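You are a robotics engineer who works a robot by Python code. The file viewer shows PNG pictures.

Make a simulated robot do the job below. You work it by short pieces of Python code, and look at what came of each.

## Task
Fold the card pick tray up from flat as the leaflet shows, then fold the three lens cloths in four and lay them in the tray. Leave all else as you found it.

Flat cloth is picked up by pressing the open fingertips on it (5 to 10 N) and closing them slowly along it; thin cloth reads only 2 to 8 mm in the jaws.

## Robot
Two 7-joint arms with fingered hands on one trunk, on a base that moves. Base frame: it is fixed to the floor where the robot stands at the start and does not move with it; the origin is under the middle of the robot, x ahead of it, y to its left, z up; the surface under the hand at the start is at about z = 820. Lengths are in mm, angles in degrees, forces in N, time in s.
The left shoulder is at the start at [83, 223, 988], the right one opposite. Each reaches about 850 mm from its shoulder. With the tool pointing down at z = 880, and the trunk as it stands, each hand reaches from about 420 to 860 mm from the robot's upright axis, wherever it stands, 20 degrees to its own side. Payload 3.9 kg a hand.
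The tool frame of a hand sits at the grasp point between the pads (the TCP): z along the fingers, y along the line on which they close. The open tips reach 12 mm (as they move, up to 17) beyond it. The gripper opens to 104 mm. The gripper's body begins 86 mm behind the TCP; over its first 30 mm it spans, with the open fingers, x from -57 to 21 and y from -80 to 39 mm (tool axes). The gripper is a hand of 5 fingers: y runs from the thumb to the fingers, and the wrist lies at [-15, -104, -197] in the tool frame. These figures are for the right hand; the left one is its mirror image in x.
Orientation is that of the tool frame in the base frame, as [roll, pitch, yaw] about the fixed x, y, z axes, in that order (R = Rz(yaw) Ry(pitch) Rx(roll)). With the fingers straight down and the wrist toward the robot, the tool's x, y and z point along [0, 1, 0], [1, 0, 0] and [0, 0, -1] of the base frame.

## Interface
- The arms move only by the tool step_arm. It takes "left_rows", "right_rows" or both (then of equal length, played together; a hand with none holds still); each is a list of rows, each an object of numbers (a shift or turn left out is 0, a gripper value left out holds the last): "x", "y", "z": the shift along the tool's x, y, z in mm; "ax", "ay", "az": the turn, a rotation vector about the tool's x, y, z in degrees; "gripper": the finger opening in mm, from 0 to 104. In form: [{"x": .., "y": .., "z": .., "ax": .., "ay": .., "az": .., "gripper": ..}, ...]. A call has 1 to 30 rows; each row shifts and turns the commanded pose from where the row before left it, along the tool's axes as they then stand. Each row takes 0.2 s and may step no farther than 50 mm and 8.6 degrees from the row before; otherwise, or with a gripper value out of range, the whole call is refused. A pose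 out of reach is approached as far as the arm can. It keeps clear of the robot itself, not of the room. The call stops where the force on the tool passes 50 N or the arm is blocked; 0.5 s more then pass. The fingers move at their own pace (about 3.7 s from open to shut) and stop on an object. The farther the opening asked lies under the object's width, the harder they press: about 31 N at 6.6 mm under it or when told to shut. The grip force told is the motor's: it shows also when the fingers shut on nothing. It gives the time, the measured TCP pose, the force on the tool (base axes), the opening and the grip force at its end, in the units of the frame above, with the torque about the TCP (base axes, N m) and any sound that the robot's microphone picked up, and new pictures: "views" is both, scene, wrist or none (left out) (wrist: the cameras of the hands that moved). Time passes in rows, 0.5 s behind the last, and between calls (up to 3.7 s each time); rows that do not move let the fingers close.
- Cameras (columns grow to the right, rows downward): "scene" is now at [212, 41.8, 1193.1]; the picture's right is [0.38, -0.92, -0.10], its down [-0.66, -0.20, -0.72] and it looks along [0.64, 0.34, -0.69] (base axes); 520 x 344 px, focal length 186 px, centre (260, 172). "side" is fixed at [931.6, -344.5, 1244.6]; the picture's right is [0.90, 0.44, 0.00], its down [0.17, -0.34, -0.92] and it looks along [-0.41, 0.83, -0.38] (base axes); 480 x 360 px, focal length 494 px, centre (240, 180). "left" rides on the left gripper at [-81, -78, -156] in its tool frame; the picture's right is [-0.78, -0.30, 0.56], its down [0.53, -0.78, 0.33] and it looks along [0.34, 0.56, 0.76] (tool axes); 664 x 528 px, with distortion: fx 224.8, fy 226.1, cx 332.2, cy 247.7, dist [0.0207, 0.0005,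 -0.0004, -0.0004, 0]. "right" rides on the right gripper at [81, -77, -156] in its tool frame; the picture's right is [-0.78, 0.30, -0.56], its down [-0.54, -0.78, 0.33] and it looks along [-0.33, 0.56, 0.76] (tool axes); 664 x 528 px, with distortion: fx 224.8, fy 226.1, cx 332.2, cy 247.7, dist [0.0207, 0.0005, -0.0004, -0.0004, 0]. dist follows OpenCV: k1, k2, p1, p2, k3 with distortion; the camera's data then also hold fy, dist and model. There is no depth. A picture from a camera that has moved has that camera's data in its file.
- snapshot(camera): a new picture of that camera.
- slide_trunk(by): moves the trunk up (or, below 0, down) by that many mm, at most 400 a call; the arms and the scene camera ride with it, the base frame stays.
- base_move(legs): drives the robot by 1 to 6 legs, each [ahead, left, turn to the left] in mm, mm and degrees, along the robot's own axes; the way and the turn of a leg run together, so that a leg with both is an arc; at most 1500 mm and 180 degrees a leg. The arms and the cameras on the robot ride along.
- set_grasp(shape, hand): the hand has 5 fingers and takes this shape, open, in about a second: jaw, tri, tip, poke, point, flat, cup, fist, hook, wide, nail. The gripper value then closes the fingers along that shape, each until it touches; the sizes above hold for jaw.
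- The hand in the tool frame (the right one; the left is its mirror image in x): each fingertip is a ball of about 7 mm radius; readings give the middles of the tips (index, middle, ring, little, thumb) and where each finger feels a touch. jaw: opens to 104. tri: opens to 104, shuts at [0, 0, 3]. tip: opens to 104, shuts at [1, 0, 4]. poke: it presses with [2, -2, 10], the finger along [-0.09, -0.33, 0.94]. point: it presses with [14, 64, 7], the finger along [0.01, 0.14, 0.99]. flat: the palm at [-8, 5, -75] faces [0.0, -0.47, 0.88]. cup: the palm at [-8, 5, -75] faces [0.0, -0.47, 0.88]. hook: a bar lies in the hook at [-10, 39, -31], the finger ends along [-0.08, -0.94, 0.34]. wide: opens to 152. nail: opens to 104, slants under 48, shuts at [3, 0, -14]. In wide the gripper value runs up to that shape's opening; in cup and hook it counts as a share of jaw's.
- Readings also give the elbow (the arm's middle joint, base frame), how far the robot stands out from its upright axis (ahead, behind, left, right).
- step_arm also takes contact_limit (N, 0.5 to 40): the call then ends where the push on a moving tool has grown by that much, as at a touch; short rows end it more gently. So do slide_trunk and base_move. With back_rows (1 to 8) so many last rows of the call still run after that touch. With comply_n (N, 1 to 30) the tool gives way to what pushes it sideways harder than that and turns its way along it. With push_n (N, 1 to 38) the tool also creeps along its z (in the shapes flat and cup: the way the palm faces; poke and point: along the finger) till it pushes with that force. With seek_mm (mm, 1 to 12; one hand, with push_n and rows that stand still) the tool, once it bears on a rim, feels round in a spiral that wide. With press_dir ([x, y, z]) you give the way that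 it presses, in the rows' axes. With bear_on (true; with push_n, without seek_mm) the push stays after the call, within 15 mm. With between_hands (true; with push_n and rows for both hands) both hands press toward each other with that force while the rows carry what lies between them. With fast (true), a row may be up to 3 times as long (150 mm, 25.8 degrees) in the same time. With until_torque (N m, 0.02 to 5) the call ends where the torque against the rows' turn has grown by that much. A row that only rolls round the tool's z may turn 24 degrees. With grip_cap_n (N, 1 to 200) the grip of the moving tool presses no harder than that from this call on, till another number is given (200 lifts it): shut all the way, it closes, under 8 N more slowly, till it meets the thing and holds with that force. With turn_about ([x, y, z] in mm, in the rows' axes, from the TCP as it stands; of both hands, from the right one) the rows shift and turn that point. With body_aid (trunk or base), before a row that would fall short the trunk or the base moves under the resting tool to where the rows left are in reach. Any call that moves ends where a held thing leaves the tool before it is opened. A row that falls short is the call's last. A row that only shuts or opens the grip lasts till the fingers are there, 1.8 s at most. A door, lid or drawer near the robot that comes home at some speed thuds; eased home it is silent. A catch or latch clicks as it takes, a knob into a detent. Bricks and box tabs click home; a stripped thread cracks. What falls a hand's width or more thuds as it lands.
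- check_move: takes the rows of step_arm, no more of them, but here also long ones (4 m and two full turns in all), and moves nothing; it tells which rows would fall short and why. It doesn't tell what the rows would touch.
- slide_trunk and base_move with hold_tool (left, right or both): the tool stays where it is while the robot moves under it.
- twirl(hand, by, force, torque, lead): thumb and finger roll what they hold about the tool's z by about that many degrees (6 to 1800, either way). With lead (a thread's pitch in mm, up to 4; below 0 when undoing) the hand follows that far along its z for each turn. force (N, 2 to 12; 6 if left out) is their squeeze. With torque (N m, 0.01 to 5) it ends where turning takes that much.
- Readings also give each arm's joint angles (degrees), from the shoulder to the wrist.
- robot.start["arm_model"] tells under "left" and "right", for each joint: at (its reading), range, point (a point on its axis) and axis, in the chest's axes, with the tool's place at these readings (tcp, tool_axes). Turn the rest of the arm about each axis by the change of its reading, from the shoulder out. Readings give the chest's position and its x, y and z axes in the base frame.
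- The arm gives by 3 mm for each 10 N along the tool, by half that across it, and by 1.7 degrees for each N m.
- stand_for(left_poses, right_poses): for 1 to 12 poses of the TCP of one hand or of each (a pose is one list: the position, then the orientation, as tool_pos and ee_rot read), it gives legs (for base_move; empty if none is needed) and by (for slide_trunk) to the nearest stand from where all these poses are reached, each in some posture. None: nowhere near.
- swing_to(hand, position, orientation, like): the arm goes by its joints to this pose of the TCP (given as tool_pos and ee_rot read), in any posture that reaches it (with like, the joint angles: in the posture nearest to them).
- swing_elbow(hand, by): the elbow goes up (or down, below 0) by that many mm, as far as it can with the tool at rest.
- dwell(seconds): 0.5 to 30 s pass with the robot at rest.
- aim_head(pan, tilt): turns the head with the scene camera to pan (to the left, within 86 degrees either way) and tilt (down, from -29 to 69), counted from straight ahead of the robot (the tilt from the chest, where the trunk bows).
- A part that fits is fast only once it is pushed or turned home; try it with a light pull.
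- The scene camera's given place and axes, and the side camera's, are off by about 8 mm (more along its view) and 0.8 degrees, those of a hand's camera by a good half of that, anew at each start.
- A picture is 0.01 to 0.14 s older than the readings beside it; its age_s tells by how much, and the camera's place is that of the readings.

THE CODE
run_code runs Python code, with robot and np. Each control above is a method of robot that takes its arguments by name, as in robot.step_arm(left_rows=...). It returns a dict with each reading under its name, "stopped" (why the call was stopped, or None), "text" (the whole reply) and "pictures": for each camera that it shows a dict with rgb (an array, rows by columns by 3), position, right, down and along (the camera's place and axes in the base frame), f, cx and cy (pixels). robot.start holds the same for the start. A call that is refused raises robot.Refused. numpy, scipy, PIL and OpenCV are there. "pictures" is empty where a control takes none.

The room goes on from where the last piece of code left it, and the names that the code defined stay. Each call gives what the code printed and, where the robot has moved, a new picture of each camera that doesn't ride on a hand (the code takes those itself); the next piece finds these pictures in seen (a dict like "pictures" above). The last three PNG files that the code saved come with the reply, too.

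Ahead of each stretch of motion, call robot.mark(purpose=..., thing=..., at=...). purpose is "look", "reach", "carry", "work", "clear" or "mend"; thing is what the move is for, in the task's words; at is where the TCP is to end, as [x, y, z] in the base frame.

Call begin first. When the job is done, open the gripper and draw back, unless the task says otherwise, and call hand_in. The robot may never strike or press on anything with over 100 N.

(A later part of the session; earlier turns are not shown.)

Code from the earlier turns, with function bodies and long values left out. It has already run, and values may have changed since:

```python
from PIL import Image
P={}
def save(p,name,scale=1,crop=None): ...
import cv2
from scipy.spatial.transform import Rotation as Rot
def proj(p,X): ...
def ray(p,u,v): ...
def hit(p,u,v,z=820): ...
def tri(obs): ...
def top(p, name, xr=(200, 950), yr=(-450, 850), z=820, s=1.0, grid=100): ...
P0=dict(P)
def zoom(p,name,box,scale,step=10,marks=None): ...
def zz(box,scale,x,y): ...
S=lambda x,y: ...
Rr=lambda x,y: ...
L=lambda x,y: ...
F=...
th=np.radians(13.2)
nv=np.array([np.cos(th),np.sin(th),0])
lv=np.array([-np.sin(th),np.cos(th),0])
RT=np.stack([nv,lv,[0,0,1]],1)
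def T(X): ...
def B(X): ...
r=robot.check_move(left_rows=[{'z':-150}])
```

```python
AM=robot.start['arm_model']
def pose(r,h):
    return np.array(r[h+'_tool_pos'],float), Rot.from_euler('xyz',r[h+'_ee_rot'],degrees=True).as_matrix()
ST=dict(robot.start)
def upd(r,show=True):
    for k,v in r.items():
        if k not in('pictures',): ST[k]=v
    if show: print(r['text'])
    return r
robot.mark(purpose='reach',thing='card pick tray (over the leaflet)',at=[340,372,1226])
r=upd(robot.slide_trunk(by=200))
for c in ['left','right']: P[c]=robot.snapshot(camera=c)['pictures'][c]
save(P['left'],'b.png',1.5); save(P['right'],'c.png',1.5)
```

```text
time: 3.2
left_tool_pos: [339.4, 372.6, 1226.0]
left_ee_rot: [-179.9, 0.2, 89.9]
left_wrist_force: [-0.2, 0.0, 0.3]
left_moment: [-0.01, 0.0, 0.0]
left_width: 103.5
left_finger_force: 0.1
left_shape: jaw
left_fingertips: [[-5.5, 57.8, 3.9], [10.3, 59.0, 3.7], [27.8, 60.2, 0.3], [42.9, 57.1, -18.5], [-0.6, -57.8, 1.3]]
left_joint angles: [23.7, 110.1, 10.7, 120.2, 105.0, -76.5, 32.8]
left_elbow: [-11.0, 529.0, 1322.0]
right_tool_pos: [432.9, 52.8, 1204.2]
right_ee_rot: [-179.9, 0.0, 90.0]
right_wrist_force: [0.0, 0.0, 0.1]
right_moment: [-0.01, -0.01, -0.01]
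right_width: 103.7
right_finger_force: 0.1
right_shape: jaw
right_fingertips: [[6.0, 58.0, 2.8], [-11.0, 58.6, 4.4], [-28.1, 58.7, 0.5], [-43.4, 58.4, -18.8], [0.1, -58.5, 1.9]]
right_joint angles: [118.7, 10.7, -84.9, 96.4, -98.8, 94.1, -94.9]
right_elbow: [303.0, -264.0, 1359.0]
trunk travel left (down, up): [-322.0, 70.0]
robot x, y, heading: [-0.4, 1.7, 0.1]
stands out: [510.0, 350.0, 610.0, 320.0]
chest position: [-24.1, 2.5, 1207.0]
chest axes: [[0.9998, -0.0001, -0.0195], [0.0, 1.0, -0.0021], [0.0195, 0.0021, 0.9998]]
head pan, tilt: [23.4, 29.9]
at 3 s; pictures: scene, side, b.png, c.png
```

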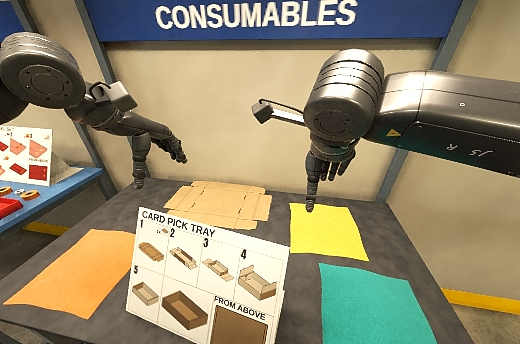

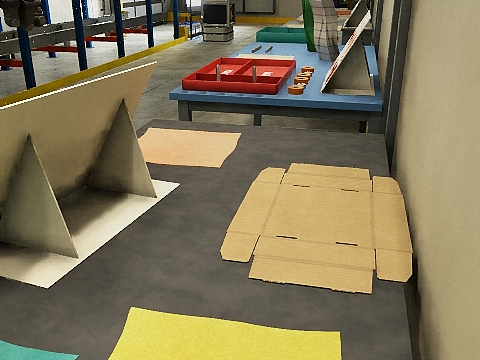

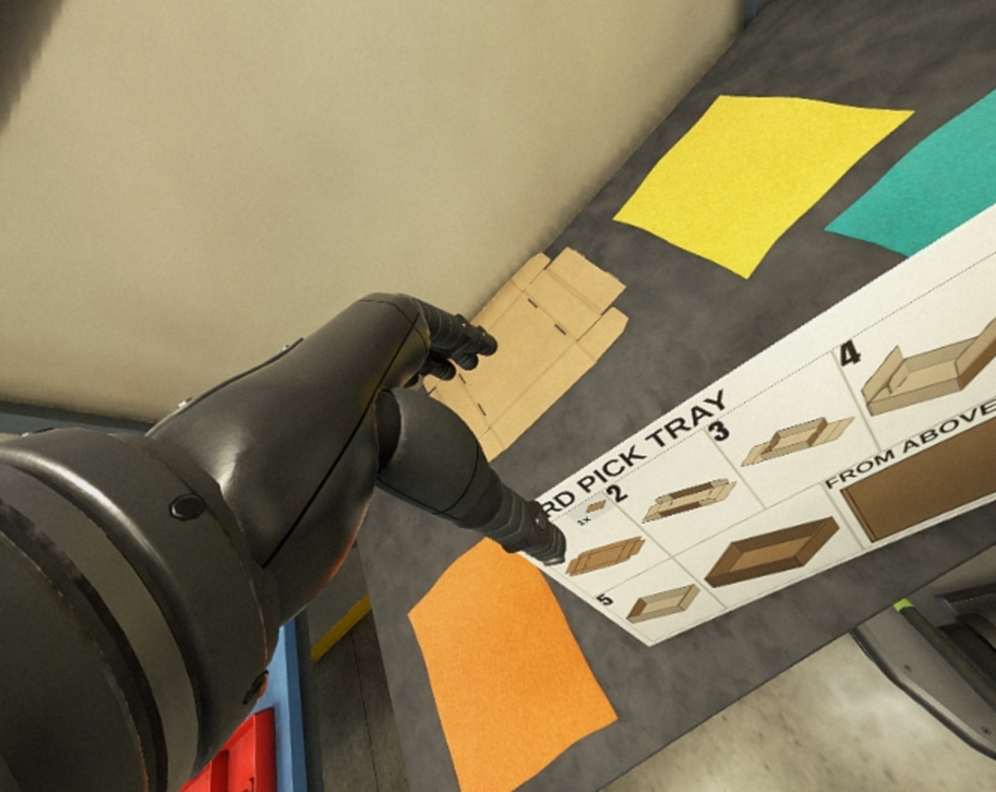

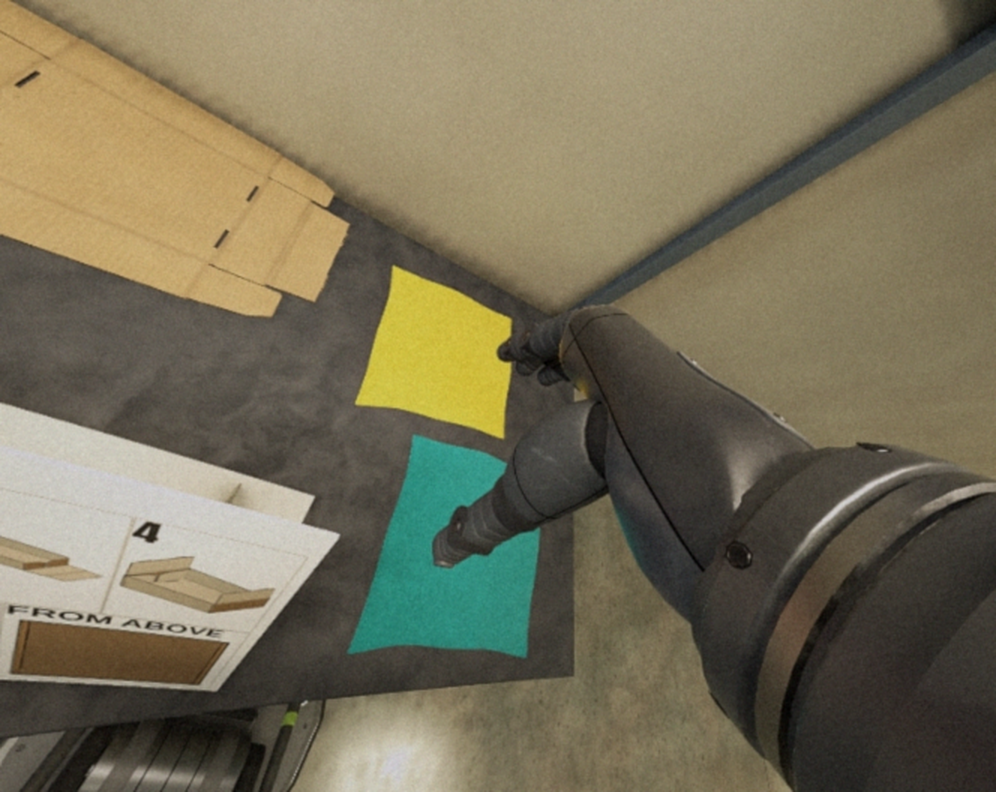

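```python
P1=dict(P); P1['scene']=seen['scene']; P1['side']=seen['side']
robot.mark(purpose='look',thing='table edge in front of the robot',at=[339,373,1226])
r=upd(robot.aim_head(pan=0,tilt=66),False)
p=r['pictures']['scene']; P['scene']=p
print({k:v for k,v in p.items() if k!='rgb'})
save(p,'a.png',2.4)
top(p,'b.png',xr=(-200,1000),yr=(-600,1000),s=0.7)
```

```text
{'position': array([  63. ,    2.7, 1383.9]), 'right': array([ 9.0e-04, -1.0e+00,  1.9e-03]), 'down': array([-0.9212, -0.0016, -0.3891]), 'along': array([ 0.3891, -0.0014, -0.9212]), 'f': 186.2, 'cx': 260.0, 'cy': 172.0, 'age_s': 0.033}
at 5 s; pictures: scene, side, a.png, b.png
```

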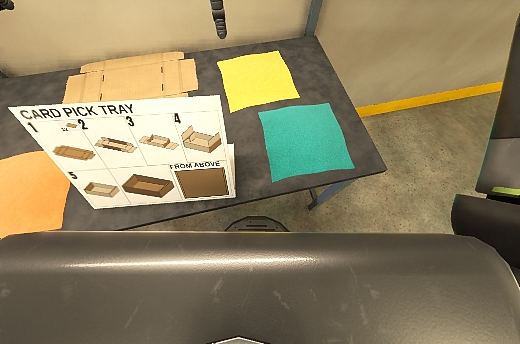

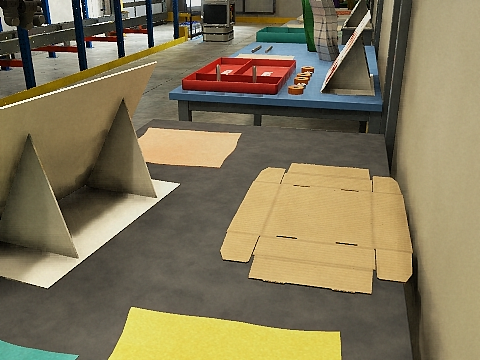

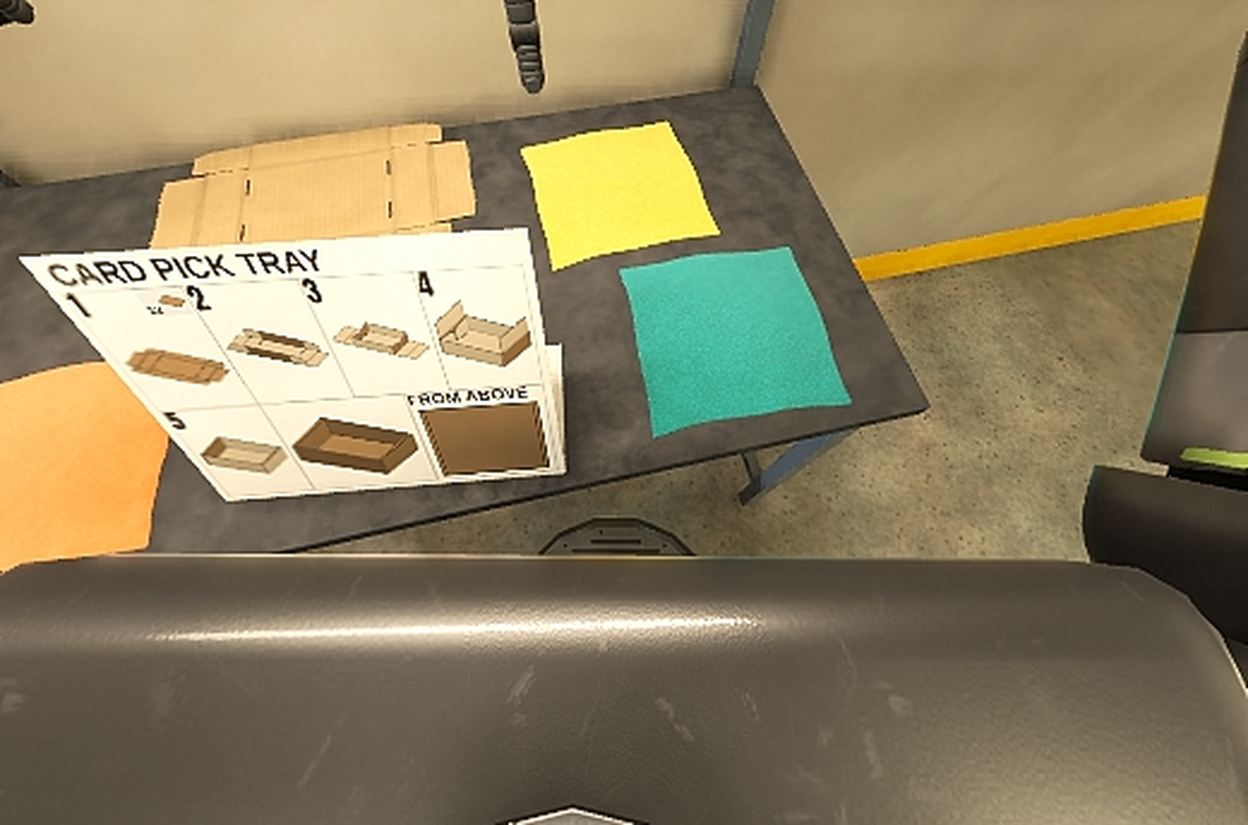

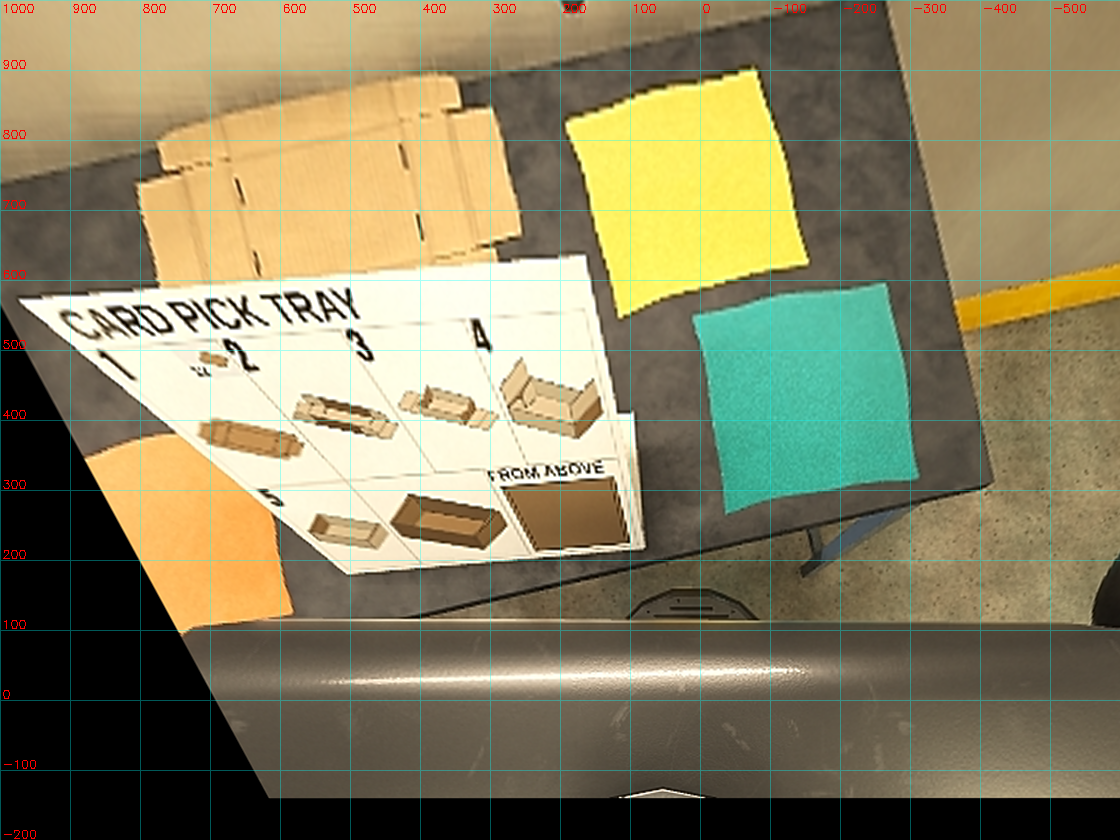

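```python
from scipy.optimize import least_squares
def rodr(a,t):
    a=np.array(a,float); a=a/np.linalg.norm(a); K=np.array([[0,-a[2],a[1]],[a[2],0,-a[0]],[-a[1],a[0],0]])
    return np.eye(3)+np.sin(t)*K+(1-np.cos(t))*K@K
def fk_chest(h,q):
    m=AM[h]; R=np.eye(3); t=np.zeros(3); pts=[]; axs=[]
    for i in range(7):
        p=np.array(m['point'][i]); pts.append(R@p+t); axs.append(R@np.array(m['axis'][i]))
        Ri=rodr(m['axis'][i],np.radians(q[i]-m['at'][i])); t=t+R@(p-Ri@p); R=R@Ri
    return R@np.array(m['tcp'])+t, R@np.array(m['tool_axes']).T, np.array(pts), np.array(axs)
def chest(): return np.array(ST['chest position'],float), np.array(ST['chest axes'],float).T
def fk(h,q,ch=None):
    c,C=ch if ch is not None else chest()
    p,R,pts,axs=fk_chest(h,q); return c+C@p, C@R, c+pts@C.T, axs@C.T
for h in['left','right']:
    p,R,pts,_=fk(h,ST[h+'_joint angles']); print(h,p,ST[h+'_tool_pos'],pts[3],ST[h+'_elbow'], (pts[5]-p)@R,(pts[6]-p)@R)
    print(np.linalg.norm(pts[3]-pts[1]),np.linalg.norm(pts[5]-pts[3]))
# leaflet top corners
p=P['scene']
for nm,o in {'TL':[(p,20/2.4,257/2.4),(P1['side'],157,62),(P1['scene'],139,207)],'TR':[(p,527/2.4,228/2.4),(P1['scene'],290,245),(P1['right'],340/1.5,533/1.5),(P0['right'],330,375),(P0['scene'],287.3,142.7)]}.items():
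    X,res=tri(o); print(nm,T(X),res)
print('wall foot',T(hit(p,1000/2.4,262/2.4,0)),T(hit(p,1200/2.4,222/2.4,0)))
for nm,(u,v) in {'FR':(928,410),'BR':(755,87),'F2':(300,549)}.items(): print(nm,T(hit(p,u/2.4,v/2.4)))
```

```text
left [ 337.51716518  370.53302146 1227.59586636] [339.2, 372.5, 1226.7] [ -12.35202372  529.86553548 1321.39033433] [-11.0, 529.0, 1322.0] [  14.98982383 -104.49885207 -197.2602918 ] [  14.99161457  -71.3422556  -153.31256739]
328.22027506640217 303.067723359524
right [ 431.30815554   50.782676   1205.70720235] [432.6, 52.6, 1205.0] [ 302.23429343 -263.71960813 1359.52370203] [303.0, -264.0, 1360.0] [ -15.04476803 -104.37744033 -197.17033434] [ -14.97869087  -71.27343684 -153.28177111]
328.2448705828435 303.04090843144485
TL [ 430.1  420.5 1085.2] [6.8 7.1 4.7]
TR [3.7450e+02 3.0000e-01 1.0858e+03] [1.6 4.4 5.7 2.  3.7]
wall foot [  922.  -1732.2     0. ] [  923.2 -2649.5     0. ]
FR [ 202.9 -475.2  820. ]
BR [ 917.1 -479.1  820. ]
F2 [208.2 356.2 820. ]
at 5 s; pictures: none, as the robot has not moved
```

```python
def Rt(psi,lam=0,rho=0):
    "tool orientation (base frame) from table yaw psi, lean lam (fingers point toward +y, thumb side lower), roll rho about tool y"
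    a=np.radians(psi); y=np.array([np.cos(a),np.sin(a),0]); z=np.array([0,0,-1.]); x=np.cross(y,z)
    return RT@np.stack([x,y,z],1)@rodr([1,0,0],-np.radians(lam))@rodr([0,1,0],np.radians(rho))
def tris_pts():
    TL=np.array([430,420,1086.]);TR=np.array([374,0,1086.]);BL=np.array([279,440,820.]);BR=np.array([222,20,820.])
    pts=[]
    for a in np.linspace(0,1,43):
        for b in np.linspace(0,1,20):
            pts.append((1-b)*((1-a)*TR+a*TL)+b*((1-a)*BR+a*BL))
    for a,foot in((0.2,np.array([416,66,820.])),(0.8,np.array([450,316,820.]))):
        apex=0.78*((1-a)*TR+a*TL)+0.22*((1-a)*BR+a*BL)
        for b in np.linspace(0,1,20): pts.append(apex*(1-b)+foot*b)
    return np.array(pts)@RT.T
LEAF=tris_pts()
def segd(a,b,X):
    d=b-a; t=np.clip((X-a)@d/(d@d+1e-9),0,1); return np.linalg.norm(X-a-t[:,None]*d,axis=1).min()
def caps(h,p,R,pts):
    m=1 if h=='right' else -1
    W=lambda v: p+R@np.array([m*v[0],v[1],v[2]],float)
    return {'upper':(pts[1],pts[3],58),'fore':(pts[3],pts[5],48),'wrist':(pts[5],W([-15,-55,-130]),50),'cam':(W([81,-77,-156]),W([88,-90,-172]),30),'palm':(W([-15,-45,-115]),W([-15,10,-70]),42)}
def clear(h,q,ch=None):
    p,R,pts,_=fk(h,q,ch); c={k:segd(a,b,LEAF)-r for k,(a,b,r) in caps(h,p,R,pts).items()}
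    k=min(c,key=c.get); return round(c[k]),k
def ik(h,pos,R,q0,ch=None,it=60):
    q=np.array(q0,float); lo,hi=np.array(AM[h]['range']).T
    for i in range(it):
        p,Rq,pts,axs=fk(h,q,ch)
        e=np.r_[pos-p,200*Rot.from_matrix(R@Rq.T).as_rotvec()]
        if np.linalg.norm(e)<0.2: break
        J=np.r_[np.cross(axs,p-pts).T,200*axs.T]
        w=np.clip(np.minimum(q-lo,hi-q)/15,0.05,1)
        Jw=J*w; dq=w*(Jw.T@np.linalg.solve(Jw@Jw.T+100*np.eye(6),e))
        dq=np.degrees(dq); dq*=min(1,8/np.abs(dq).max()); q=np.clip(q+dq,lo+1,hi-1)
    return q,np.linalg.norm(e)
def ik_all(h,pos,R,ch=None,n=40):
    rng=np.random.default_rng(0); out=[]; lo,hi=np.array(AM[h]['range']).T
    s=1 if h=='left' else -1
    for i in range(n):
        q0=np.array([rng.uniform(20,130),rng.uniform(0,100),s*rng.uniform(-10,100),rng.uniform(20,110),s*rng.uniform(30,140),-s*rng.uniform(30,100),s*rng.uniform(-30,100)])
        q,e=ik(h,pos,R,q0,ch)
        if e<1: out.append((clear(h,q,ch),np.round(q),T(fk(h,q,ch)[2][3]),round(np.minimum(q-lo,hi-q).min())))
    return sorted(out,key=lambda o:o[2][2])
def stand(n,l,z=1207): return (B([n-24,l,z]),RT.copy())
tests={'near thumb L':('left',[645,400,835],Rt(-20,15)),'hold R':('right',[720,240,830],Rt(50,10)),'far L':('left',[735,350,825],Rt(-20,0)),'far R':('right',[735,200,825],Rt(20,0)),
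'endR':('right',[600,40,830],Rt(90,10)),'endL':('left',[600,520,830],Rt(-90,10)),'pinchR':('right',[600,165,850],Rt(90,0)),'pinchL':('left',[600,395,850],Rt(-90,0))}
for L0 in(230,):
  for z in (1207,):
    for k,(h,p_,R_) in tests.items():
        o=ik_all(h,B(p_),R_,stand(95,L0,z),16)
        print(L0,z,k,len(o))
        if o:
            for i in(0,len(o)//2,-1): print('   ',o[i])
```

```text
230 1207 near thumb L 14
    ((-29, 'fore'), array([ 17.,  -3.,   6.,  97.,  18., -66., -27.]), array([222.3, 435.4, 899.9]), 20)
    ((-46, 'fore'), array([ 22., -22.,  26.,  97.,   9., -70., -49.]), array([241.7, 337.2, 929.8]), 1)
    ((50, 'fore'), array([ 25.,  32., -34.,  97.,  28., -50.,  16.]), array([246.7, 615.9, 959.3]), 47)
230 1207 hold R 10
    ((-53, 'upper'), array([  44.,  -16.,    7.,   53., -161.,   64.,  128.]), array([342. ,  95.7, 993.4]), 3)
    ((-9, 'upper'), array([ 70.,  13., -91.,  53., -89.,  28., 162.]), array([ 413. ,  -50.7, 1094. ]), 10)
    ((52, 'upper'), array([  90.,    2., -146.,   53., -154.,  -12.,  -85.]), array([ 437.8,    4.7, 1193.1]), 1)
230 1207 far L 14
    ((-43, 'fore'), array([ 42.,  -4.,  -4.,  60.,   9., -66., -16.]), array([343.3, 427.9, 978.5]), 19)
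    ((-41, 'fore'), array([ 46., -22.,  31.,  60., -15., -65., -37.]), array([ 345.1,  340.3, 1007.8]), 1)
    ((41, 'fore'), array([ 54.,  18., -54.,  60.,  42., -54.,  13.]), array([ 373.3,  539.8, 1033.7]), 41)
230 1207 far R 11
    ((-53, 'upper'), array([  52.,    3.,  -44.,   53., -153.,   58., -166.]), array([ 378.2,    1.2, 1017.9]), 6)
    ((-16, 'upper'), array([  71.,   11.,  -90.,   53., -124.,   43., -146.]), array([ 416.9,  -37.6, 1099. ]), 26)
    ((61, 'upper'), array([  92.,   -1., -146.,   53.,   99.,  -17.,   46.]), array([ 437.8,   19.5, 1203.9]), 1)
230 1207 endR 10
    ((-30, 'upper'), array([  38.,    4.,   15.,   65., -138.,  109.,   89.]), array([325.1, -20.7, 960.5]), 6)
    ((117, 'upper'), array([ 64.,  42., -81.,  65., -55.,  62.,  94.]), array([ 343.2, -197.1, 1095.4]), 53)
    ((120, 'upper'), array([  81.,   40., -115.,   65.,  -26.,   52.,   81.]), array([ 369. , -190.1, 1156.9]), 32)
230 1207 endL 14
    ((64, 'upper'), array([  42.,   16.,   15.,   53.,   48., -111., -100.]), array([333.7, 545.9, 987.5]), 4)
    ((81, 'upper'), array([  41.,   19.,    8.,   53.,   56., -108.,  -97.]), array([327.8, 561.7, 989. ]), 7)
    ((193, 'upper'), array([  79.,   44., -115.,   53.,  157.,  -66., -109.]), array([ 350.6,  667.3, 1154.1]), 7)
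230 1207 pinchR 10
    ((-56, 'upper'), array([  38.,  -12.,    6.,   72., -155.,  107.,  100.]), array([323.1,  68.7, 965.7]), 8)
    ((61, 'upper'), array([ 68.,  28., -83.,  72., -76.,  58., 123.]), array([ 387.6, -132.9, 1099.4]), 49)
    ((87, 'upper'), array([  90.,   24., -123.,   72.,  -36.,   39.,  106.]), array([ 416.6, -111.4, 1198.8]), 24)
230 1207 pinchL 13
    ((-23, 'upper'), array([  38.,   -1.,   10.,   72.,   32., -112.,  -85.]), array([328. , 450.8, 962.8]), 3)
    ((-32, 'fore'), array([  39.,   -3.,   14.,   72.,   28., -113.,  -88.]), array([330. , 437.1, 965. ]), 2)
    ((91, 'cam'), array([ 67.,  39., -81.,  72., 110., -62., -69.]), array([ 356. ,  644.2, 1109.3]), 53)
at 5 s; pictures: none, as the robot has not moved
```

```python
def best(h,p_,R_,ch,n=10):
    o=[x for x in ik_all(h,B(p_),R_,ch,n) if x[3]>=12]
    if not o: return None
    return max(x[0][0] for x in o)
def keyposes(cn,cl):
    return {'nearL':('left',[645,400,835],Rt(-35,10)),'holdR':('right',[700,235,830],Rt(50,15)),
    'farL':('left',[cn+140,cl+100,825],Rt(-30,0)),'farR':('right',[cn+140,cl-100,825],Rt(30,0)),
    'endR':('right',[cn,cl-235,830],Rt(90,10)),'endL':('left',[cn,cl+235,830],Rt(-90,10)),'pinchR':('right',[cn,cl-115,850],Rt(90,0)),'pinchL':('left',[cn,cl+115,850],Rt(-90,0)),
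    'nearEarR':('right',[cn-80,cl-130,860],Rt(90,0)),'nearEarL':('left',[cn-80,cl+130,860],Rt(-90,0))}
for L0 in(190,230,270):
  for z in (1207,1265):
    print(L0,z,{k:best(h,p_,R_,stand(100,L0,z)) for k,(h,p_,R_) in keyposes(600,265).items()})
s=P1['side']
for nm,(u,v) in {'tblBL':(962,337),'tblFL':(385,298),'or1':(604,333),'or2':(550,418),'or3':(372,319)}.items(): print(nm,T(hit(s,u/2.5,v/2.5)))
```

```text
190 1207 {'nearL': 68, 'holdR': 52, 'farL': 39, 'farR': None, 'endR': 143, 'endL': 144, 'pinchR': 104, 'pinchL': 84, 'nearEarR': 42, 'nearEarL': 34}
190 1265 {'nearL': 59, 'holdR': 53, 'farL': 19, 'farR': None, 'endR': 146, 'endL': 109, 'pinchR': 105, 'pinchL': 84, 'nearEarR': 42, 'nearEarL': 34}
230 1207 {'nearL': 78, 'holdR': 46, 'farL': 55, 'farR': None, 'endR': 123, 'endL': 150, 'pinchR': 94, 'pinchL': 84, 'nearEarR': 42, 'nearEarL': 34}
230 1265 {'nearL': 68, 'holdR': 49, 'farL': 35, 'farR': None, 'endR': 126, 'endL': 94, 'pinchR': 97, 'pinchL': 84, 'nearEarR': 42, 'nearEarL': 34}
270 1207 {'nearL': 79, 'holdR': 39, 'farL': 69, 'farR': None, 'endR': 103, 'endL': 194, 'pinchR': 83, 'pinchL': 84, 'nearEarR': 42, 'nearEarL': 34}
270 1265 {'nearL': 76, 'holdR': 44, 'farL': 48, 'farR': None, 'endR': 104, 'endL': 172, 'pinchR': 87, 'pinchL': 84, 'nearEarR': 42, 'nearEarL': 34}
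tblBL [923.8 872.7 820. ]
tblFL [214.3 877.6 820. ]
or1 [519.7 794.3 820. ]
or2 [531.1 515.  820. ]
or3 [235.1 786.3 820. ]
at 5 s; pictures: none, as the robot has not moved
```

```python
def leg_to(n,l,hd=13.2):
    x,y,h0=ST['robot x, y, heading']; tgt=B([n,l,0])[:2]-np.array([x,y]); dh=hd-h0
    a=np.radians(h0+dh/2); k=np.sinc(np.radians(dh)/2/np.pi)
    v=np.array([[np.cos(a),np.sin(a)],[-np.sin(a),np.cos(a)]])@tgt/k
    return [float(round(v[0],1)),float(round(v[1],1)),float(round(dh,1))]
lg=leg_to(98,240); print(lg)
robot.mark(purpose='reach',thing='card pick tray',at=list(map(float,np.round(B([531,291,1205])))))
r=upd(robot.base_move(legs=[lg]))
P['scene']=r['pictures']['scene']
for c in ['left','right']: P[c]=robot.snapshot(camera=c)['pictures'][c]
save(P['left'],'b.png',1.5); save(P['right'],'c.png',1.5)
```

```text
[70.3, 248.4, 13.1]
time: 7.3
left_tool_pos: [287.2, 694.0, 1227.1]
left_ee_rot: [-179.9, 0.2, 103.1]
left_wrist_force: [0.4, 0.1, -0.1]
left_moment: [-0.02, 0.03, 0.0]
left_width: 103.5
left_finger_force: 0.1
left_shape: jaw
left_fingertips: [[-5.5, 57.8, 3.9], [10.3, 59.0, 3.7], [27.8, 60.2, 0.3], [42.9, 57.1, -18.5], [-0.6, -57.8, 1.3]]
left_joint angles: [23.7, 110.2, 10.8, 120.2, 105.2, -76.5, 32.8]
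left_elbow: [-90.0, 767.0, 1322.0]
right_tool_pos: [451.2, 403.8, 1205.2]
right_ee_rot: [-180.0, -0.1, 103.2]
right_wrist_force: [0.1, -0.1, 0.0]
right_moment: [0.0, 0.01, 0.01]
right_width: 103.7
right_finger_force: 0.1
right_shape: jaw
right_fingertips: [[6.0, 58.0, 2.8], [-11.0, 58.6, 4.4], [-28.1, 58.7, 0.5], [-43.4, 58.4, -18.8], [0.1, -58.5, 1.9]]
right_joint angles: [118.7, 10.8, -84.9, 96.5, -98.7, 94.2, -94.9]
right_elbow: [397.0, 66.0, 1360.0]
trunk travel left (down, up): [-321.0, 70.0]
robot x, y, heading: [42.8, 256.5, 13.3]
stands out: [510.0, 350.0, 610.0, 320.0]
chest position: [17.7, 251.2, 1207.1]
chest axes: [[0.9735, 0.228, -0.0193], [-0.2281, 0.9736, -0.0018], [0.0184, 0.0061, 0.9998]]
head pan, tilt: [0.0, 66.0]
at 7 s; pictures: scene, side, b.png, c.png
```

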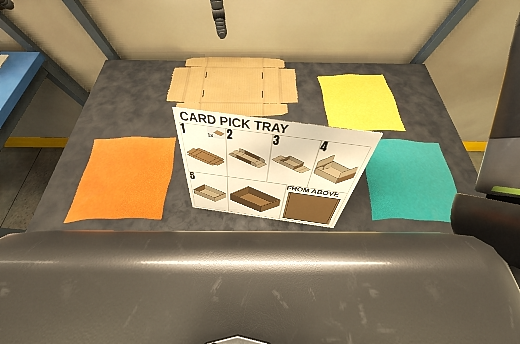

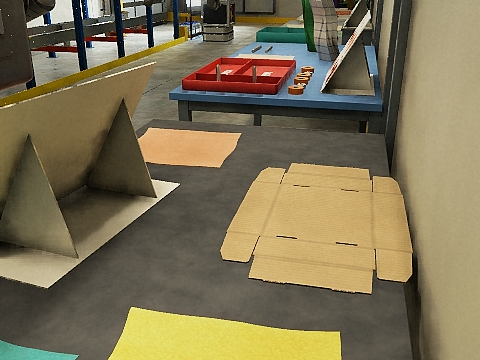

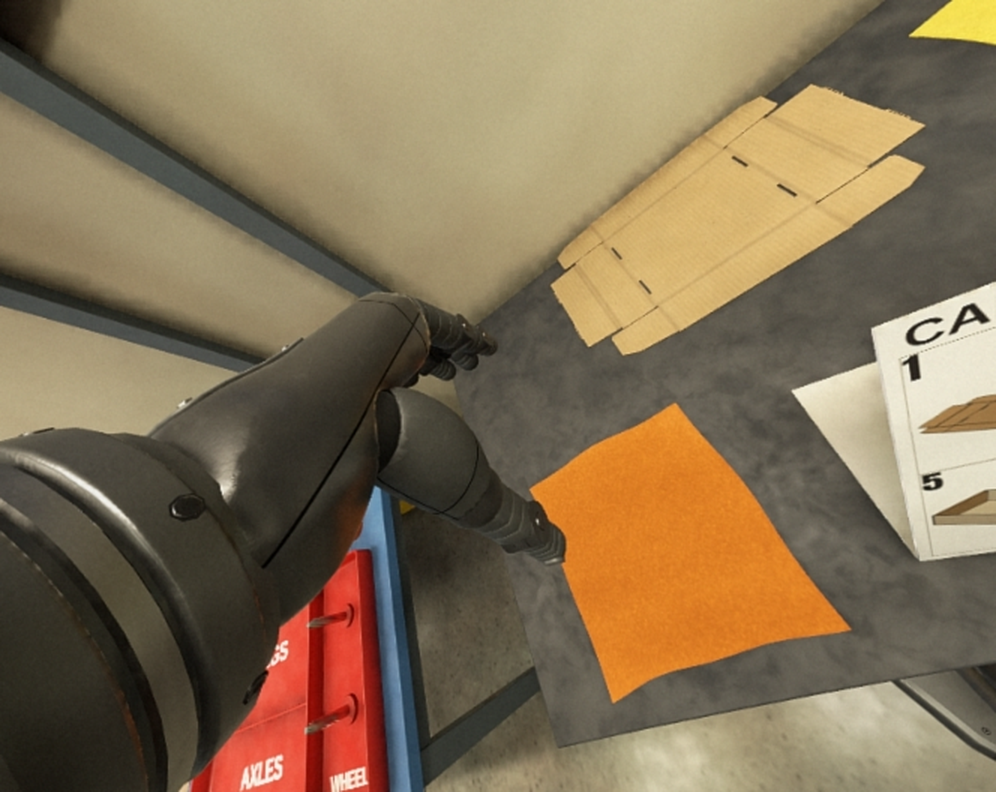

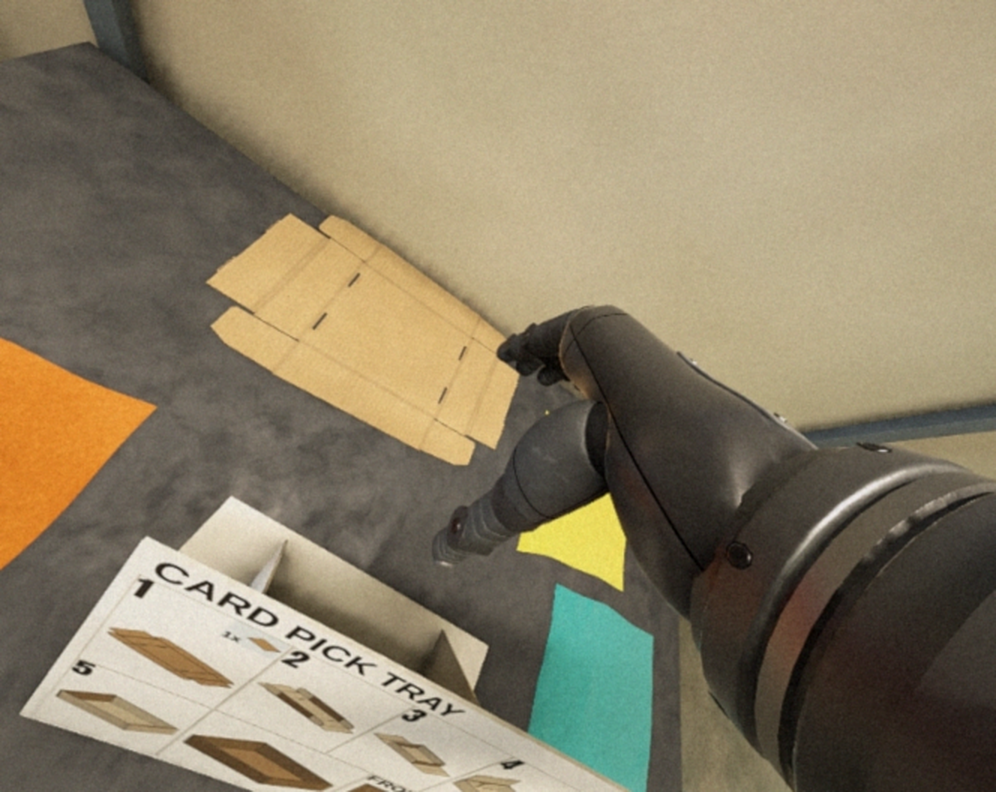

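```python
from scipy.spatial.transform import Slerp
def cur(h): return pose(ST,h)
def curT(h): return T(cur(h)[0])
def interp(p0,R0,p1,R1,n):
    rv=Rot.from_matrix(R0.T@R1).as_rotvec()
    return [(p0+(p1-p0)*(i/n),R0@Rot.from_rotvec(rv*i/n).as_matrix()) for i in range(1,n+1)]
def nsteps(p0,R0,p1,R1,step=45,ang=8):
    return max(1,int(np.ceil(np.linalg.norm(p1-p0)/step-1e-6)),int(np.ceil(np.degrees(Rot.from_matrix(R0.T@R1).magnitude())/ang-1e-6)))
def path(h,wps,step=45,ang=8,start=None):
    "wps: (posT, R or None, grip or None[, n]) in table frame -> list of (p,R,g)"
    p,R=start if start is not None else cur(h); out=[]
    for w in wps:
        p1=B(w[0]) if w[0] is not None else p; R1=w[1] if len(w)>1 and w[1] is not None else R; g=w[2] if len(w)>2 else None
        n=nsteps(p,R,p1,R1,step,ang)
        if len(w)>3: n=max(n,w[3])
        for a,b in interp(p,R,p1,R1,n): out.append((a,b,g))
        p,R=p1,R1
    return out
def torows(h,pl,start=None):
    p,R=start if start is not None else cur(h); rows=[]
    for a,b,g in pl:
        d=R.T@(a-p); rv=np.degrees(Rot.from_matrix(R.T@b).as_rotvec())
        row=dict(x=float(d[0]),y=float(d[1]),z=float(d[2]),ax=float(rv[0]),ay=float(rv[1]),az=float(rv[2]))
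        if g is not None: row['gripper']=float(g)
        rows.append(row); p,R=a,b
    return rows
def sim(h,pl,q=None,verbose=False):
    q=np.array(ST[h+'_joint angles'] if q is None else q,float); worst=(999,''); lo,hi=np.array(AM[h]['range']).T; emax=0
    off=cur(h)[0]-fk(h,ST[h+'_joint angles'])[0]
    for a,b,g in pl:
        q,e=ik(h,a-off,b,q); c=clear(h,q); emax=max(emax,e)
        if c[0]<worst[0]: worst=c
        if verbose: print(T(a),np.round(q),c,T(fk(h,q)[2][3]),round(e,1))
    print(h,'n',len(pl),'worst',worst,'end',clear(h,q),'q',np.round(q),'elbow',T(fk(h,q)[2][3]),'err',round(emax,1),'margin',round(np.minimum(q-lo,hi-q).min()))
    return q
def tipsT(h):
    p,R=cur(h); return np.array([T(p+R@np.array(t)) for t in ST[h+'_fingertips']])
def brief(r,hands=('left','right')):
    print('t',r.get('time'),'stopped:',r['stopped'],{k:v for k,v in r.items() if any(s in k for s in('sound','touch','short','mean','heard','felt')) })
    for h in hands:
        q=ST[h+'_joint angles']; tp=tipsT(h)
        print(h,'TCP',curT(h),'F',T(ST[h+'_wrist_force']),'w',ST[h+'_width'],'gf',ST[h+'_finger_force'],'idx',tp[0],'thumb',tp[4],'q',np.round(q).tolist(),'elb',T(ST[h+'_elbow']),'clr',clear(h,q))
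KNOWN=set(ST.keys())
def run(L=None,R=None,full=False,**kw):
    a={}
    n=max(len(L) if L else 0,len(R) if R else 0)
    for h,pl in(('left',L),('right',R)):
        if pl:
            rows=torows(h,pl); rows+= [{'x':0.0}]*(n-len(rows)); a[h+'_rows']=rows
    r=robot.step_arm(**a,**kw); upd(r,full)
    brief(r,[h for h,pl in(('left',L),('right',R)) if pl])
    ex={k:v for k,v in r.items() if k not in KNOWN and k!='pictures'}
    if ex and not full: print(ex)
    return r
def snap(*cs):
    for c in cs:
        P[c]=robot.snapshot(camera=c)['pictures'][c]
def mark(purpose,thing,atT): robot.mark(purpose=purpose,thing=thing,at=[float(v) for v in np.round(B(atT))])
P2=dict(P); P2['side']=seen['side']
mark('reach','card pick tray, near long wall',[600,430,900])
r=upd(robot.set_grasp(shape='nail',hand='left'),False); print(ST['left_fingertips'],ST['left_width'])
pl=path('left',[([580,520,1080],Rt(-20,0),40),([620,430,900],Rt(-35,0),40)])
sim('left',pl,verbose=True)
print(robot.check_move(left_rows=torows('left',pl))['text'])
```

```text
[[-0.4, 59.1, 1.7], [9.2, -3.2, -45.1], [25.0, -7.4, -53.1], [36.3, -9.7, -56.7], [-0.6, -57.8, 1.3]] 97.8
[ 466.4  592.4 1197.5] [ 13. 112.  14. 121. 103. -68.  32.] (222, 'palm') [ 106.5  764.4 1333.3] 0.0
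[ 494.8  574.3 1168.1] [  1. 115.  17. 120. 102. -59.  31.] (196, 'palm') [ 131.8  756.9 1348.8] 0.0
[ 523.2  556.2 1138.8] [-10. 119.  21. 118. 101. -50.  29.] (177, 'palm') [ 163.4  746.1 1362.4] 0.0
[ 551.6  538.1 1109.4] [-21. 123.  24. 115. 101. -42.  27.] (162, 'cam') [ 199.6  732.6 1370.4] 0.0
[ 580.  520. 1080.] [-31. 127.  27. 110. 101. -35.  24.] (136, 'cam') [ 238.   717.2 1370.4] 0.0
[ 588.  502. 1044.] [-38. 130.  28. 110.  98. -29.  26.] (102, 'cam') [ 264.   705.8 1365.9] 0.0
[ 596.  484. 1008.] [-44. 134.  28. 108.  94. -23.  29.] (72, 'cam') [ 291.8  691.5 1358.2] 0.0
[604. 466. 972.] [-51. 138.  29. 106.  89. -18.  32.] (48, 'cam') [ 319.7  675.6 1345.5] 0.1
[612. 448. 936.] [-58. 141.  31. 102.  83. -15.  35.] (32, 'cam') [ 345.2  661.6 1324.5] 0.0
[620. 430. 900.] [-65. 144.  32.  98.  78. -11.  38.] (37, 'cam') [ 368.7  644.2 1301.9] 0.1
left n 10 worst (32, 'cam') end (37, 'cam') q [-65. 144.  32.  98.  78. -11.  38.] elbow [ 368.7  644.2 1301.9] err 0.1 margin 1
every row is in reach
left fingertips at the last pose, as now bent (base frame): [[561.0, 537.0, 899.0], [505.0, 569.0, 947.0], [509.0, 585.0, 955.0], [512.0, 596.0, 960.0], [450.0, 582.0, 899.0]]
at 8 s; pictures: scene, side
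```

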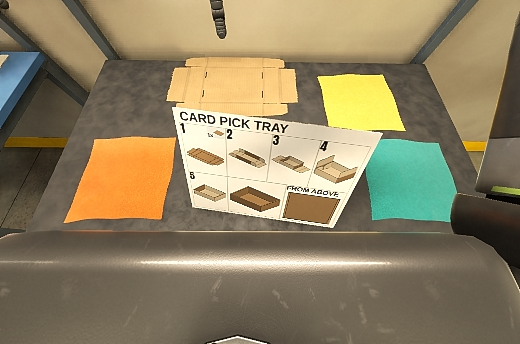

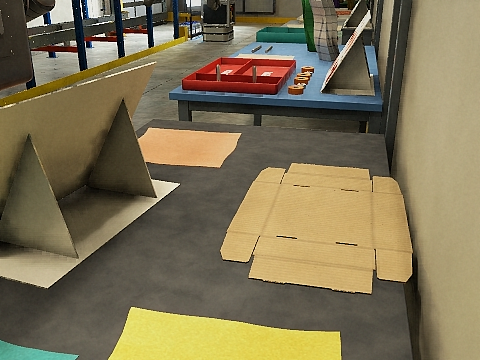

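```python
snap('left'); zoom(P['left'],'a.png',(240,170,440,410),4)
def ik_elbow(h,posT,R,ez,q0=None,ch=None):
    "IK with the elbow at height ez, normal branch"
    q0=np.array(q0 if q0 is not None else [65,35,-75,75,90,-55,0],float); lo,hi=np.array(AM[h]['range']).T
    def f(q):
        p,Rq,pts,_=fk(h,q,ch); return np.r_[p-B(posT),200*Rot.from_matrix(R@Rq.T).as_rotvec(),0.05*(pts[3][2]-ez)]
    s=least_squares(f,q0,bounds=(lo+1,hi-1)); return s.x,np.linalg.norm(s.fun[:6])
def simswing(h,q1,n=12):
    q0=np.array(ST[h+'_joint angles'])
    for t in np.linspace(0,1,n+1):
        q=q0+(q1-q0)*t; p,R,pts,_=fk(h,q); print(round(t,2),T(p),'wrist',T(pts[5]),'elb',T(pts[3]),clear(h,q))
for h,p_,R_,ez in (('left',[640,470,960],Rt(-35,0),1170),('right',[660,150,1000],Rt(55,15),1230)):
    q,e=ik_elbow(h,p_,R_,ez); print(h,np.round(q),e); simswing(h,q)
```

```text
left [ 80.  55. -83.  94.  80. -51.   5.] 2.6308010132507224e-13
0.0 [ 436.2  608.7 1227.9] wrist [ 332.1  623.8 1425.4] elb [  86.3  767.8 1321.9] (252, 'palm')
0.08 [ 451.4  624.5 1209.5] wrist [ 344.4  653.4 1403.9] elb [  90.   776.9 1294.9] (255, 'palm')
0.17 [ 467.9  634.7 1187.4] wrist [ 359.3  676.6 1378.5] elb [  97.9  783.6 1268.6] (254, 'palm')
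0.25 [ 485.8  638.6 1162.7] wrist [ 377.   692.4 1350.5] elb [ 109.8  787.7 1243.7] (250, 'palm')
0.33 [ 504.9  635.8 1136.3] wrist [ 397.3  700.4 1321.5] elb [ 125.5  789.3 1221. ] (242, 'palm')
0.42 [ 524.7  626.5 1109.4] wrist [ 419.7  700.4 1292.6] elb [ 144.4  788.3 1201.1] (230, 'cam')
0.5 [ 544.6  611.3 1082.9] wrist [ 443.3  692.7 1265. ] elb [ 166.   784.8 1184.5] (206, 'cam')
0.58 [ 563.9  591.1 1057.5] wrist [ 467.3  678.  1239.7] elb [ 189.7  778.8 1171.7] (181, 'cam')
0.67 [ 582.   567.3 1033.8] wrist [ 490.7  657.2 1217.2] elb [ 214.9  770.6 1162.8] (154, 'cam')
0.75 [ 598.6  541.6 1012. ] wrist [ 512.5  631.8 1197.8] elb [ 240.8  760.1 1158.3] (129, 'cam')
0.83 [613.6 515.6 992.3] wrist [ 532.   603.  1181.5] elb [ 266.7  747.6 1158. ] (106, 'cam')
0.92 [627.2 491.2 974.9] wrist [ 548.9  572.6 1168. ] elb [ 291.9  733.2 1162. ] (87, 'cam')
1.0 [640. 470. 960.] wrist [ 563.   542.2 1157.3] elb [ 315.8  717.2 1170. ] (72, 'cam')
right [  98.   41. -107.   90.  109.  -26.  -17.] 5.830246565351007e-13
0.0 [ 530.   288.8 1205.8] wrist [ 425.9  273.2 1403. ] elb [ 400.9  -25.7 1359.5] (171, 'upper')
0.08 [ 486.8  314.7 1177.3] wrist [ 449.   256.7 1389.9] elb [ 403.8  -40.1 1349.1] (140, 'palm')
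0.17 [ 446.9  342.7 1178.5] wrist [ 470.8  239.2 1375.3] elb [ 405.8  -54.5 1338.3] (108, 'palm')
0.25 [ 425.2  368.7 1205.2] wrist [ 491.2  220.6 1359.1] elb [ 406.7  -68.7 1327.3] (98, 'palm')
0.33 [ 431.9  387.5 1245.9] wrist [ 510.   201.  1341.5] elb [ 406.7  -82.7 1316.2] (110, 'palm')
0.42 [ 469.4  393.3 1285.2] wrist [ 527.   180.5 1322.5] elb [ 405.7  -96.6 1305. ] (135, 'palm')
0.5 [ 531.1  382.4 1307.8] wrist [ 542.1  159.1 1302.3] elb [ 403.7 -110.3 1293.7] (144, 'upper')
0.58 [ 603.4  354.2 1302.9] wrist [ 555.1  136.9 1281. ] elb [ 400.7 -123.8 1282.5] (142, 'upper')
0.67 [ 669.5  312.  1267.1] wrist [ 565.9  114.1 1258.8] elb [ 396.6 -137.  1271.5] (140, 'upper')
0.75 [ 713.8  262.8 1205.5] wrist [ 574.4   90.5 1235.7] elb [ 391.6 -149.9 1260.6] (140, 'upper')
0.83 [ 726.6  214.7 1130.2] wrist [ 580.5   66.5 1212.1] elb [ 385.7 -162.5 1250. ] (126, 'cam')
0.92 [ 706.3  175.5 1056.7] wrist [ 584.2   41.9 1187.9] elb [ 378.7 -174.7 1239.8] (107, 'cam')
1.0 [ 660.  150. 1000.] wrist [ 585.2   17.  1163.5] elb [ 370.9 -186.6 1230. ] (107, 'cam')
at 8 s; pictures: a.png
```

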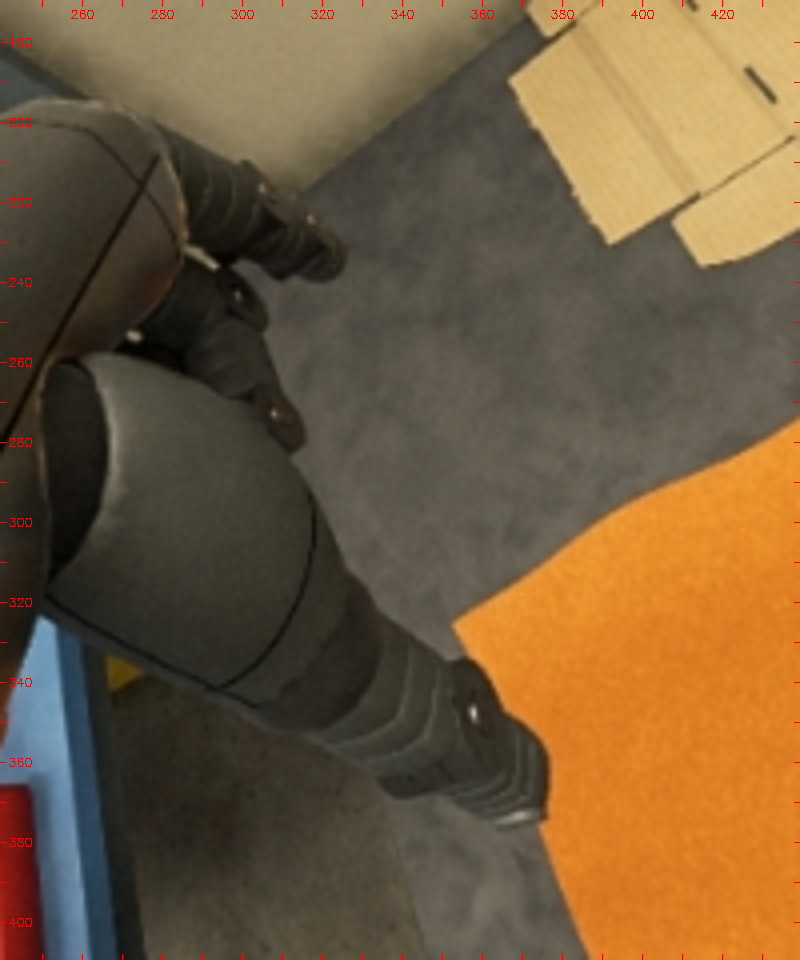

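```python
def swing(h,posT,R,ez,q0=None):
    q,e=ik_elbow(h,posT,R,ez,q0)
    r=robot.swing_to(hand=h,position=[float(v) for v in B(posT)],orientation=[float(v) for v in Rot.from_matrix(R).as_euler('xyz',degrees=True)],like=[float(v) for v in q])
    upd(r,False); brief(r,[h]); return r
mark('reach','card pick tray, floor',[660,150,1000])
swing('right',[660,150,1000],Rt(55,15),1230)
mark('reach','card pick tray, near long wall',[640,470,960])
swing('left',[640,470,960],Rt(-35,0),1170)
snap('left','right'); P3=dict(P)
save(P['left'],'b.png',1.5); save(P['right'],'c.png',1.5)
print(ST['chest position'])
```

```text
t 14.1 stopped: None {}
right TCP [ 660.1  149.7 1000.2] F [ 0.1 -0.3  0. ] w 103.7 gf 0.1 idx [ 688.   199.5 1012.5] thumb [627.7 104.  983.2] q [94.0, 42.0, -102.0, 90.0, 104.0, -28.0, -15.0] elb [ 369.3 -190.4 1218. ] clr (107, 'cam')
t 18.1 stopped: None {}
left TCP [639.8 469.6 959.7] F [ 0.3 -0.2  0.3] w 102.7 gf 0.1 idx [686.7 438.  956.9] thumb [590.5 504.5 957.6] q [78.0, 55.0, -80.0, 95.0, 79.0, -53.0, 5.0] elb [ 314.1  717.2 1161.9] clr (71, 'cam')
[19.9, 249.9, 1207.1]
at 18 s; pictures: scene, side, b.png, c.png
```

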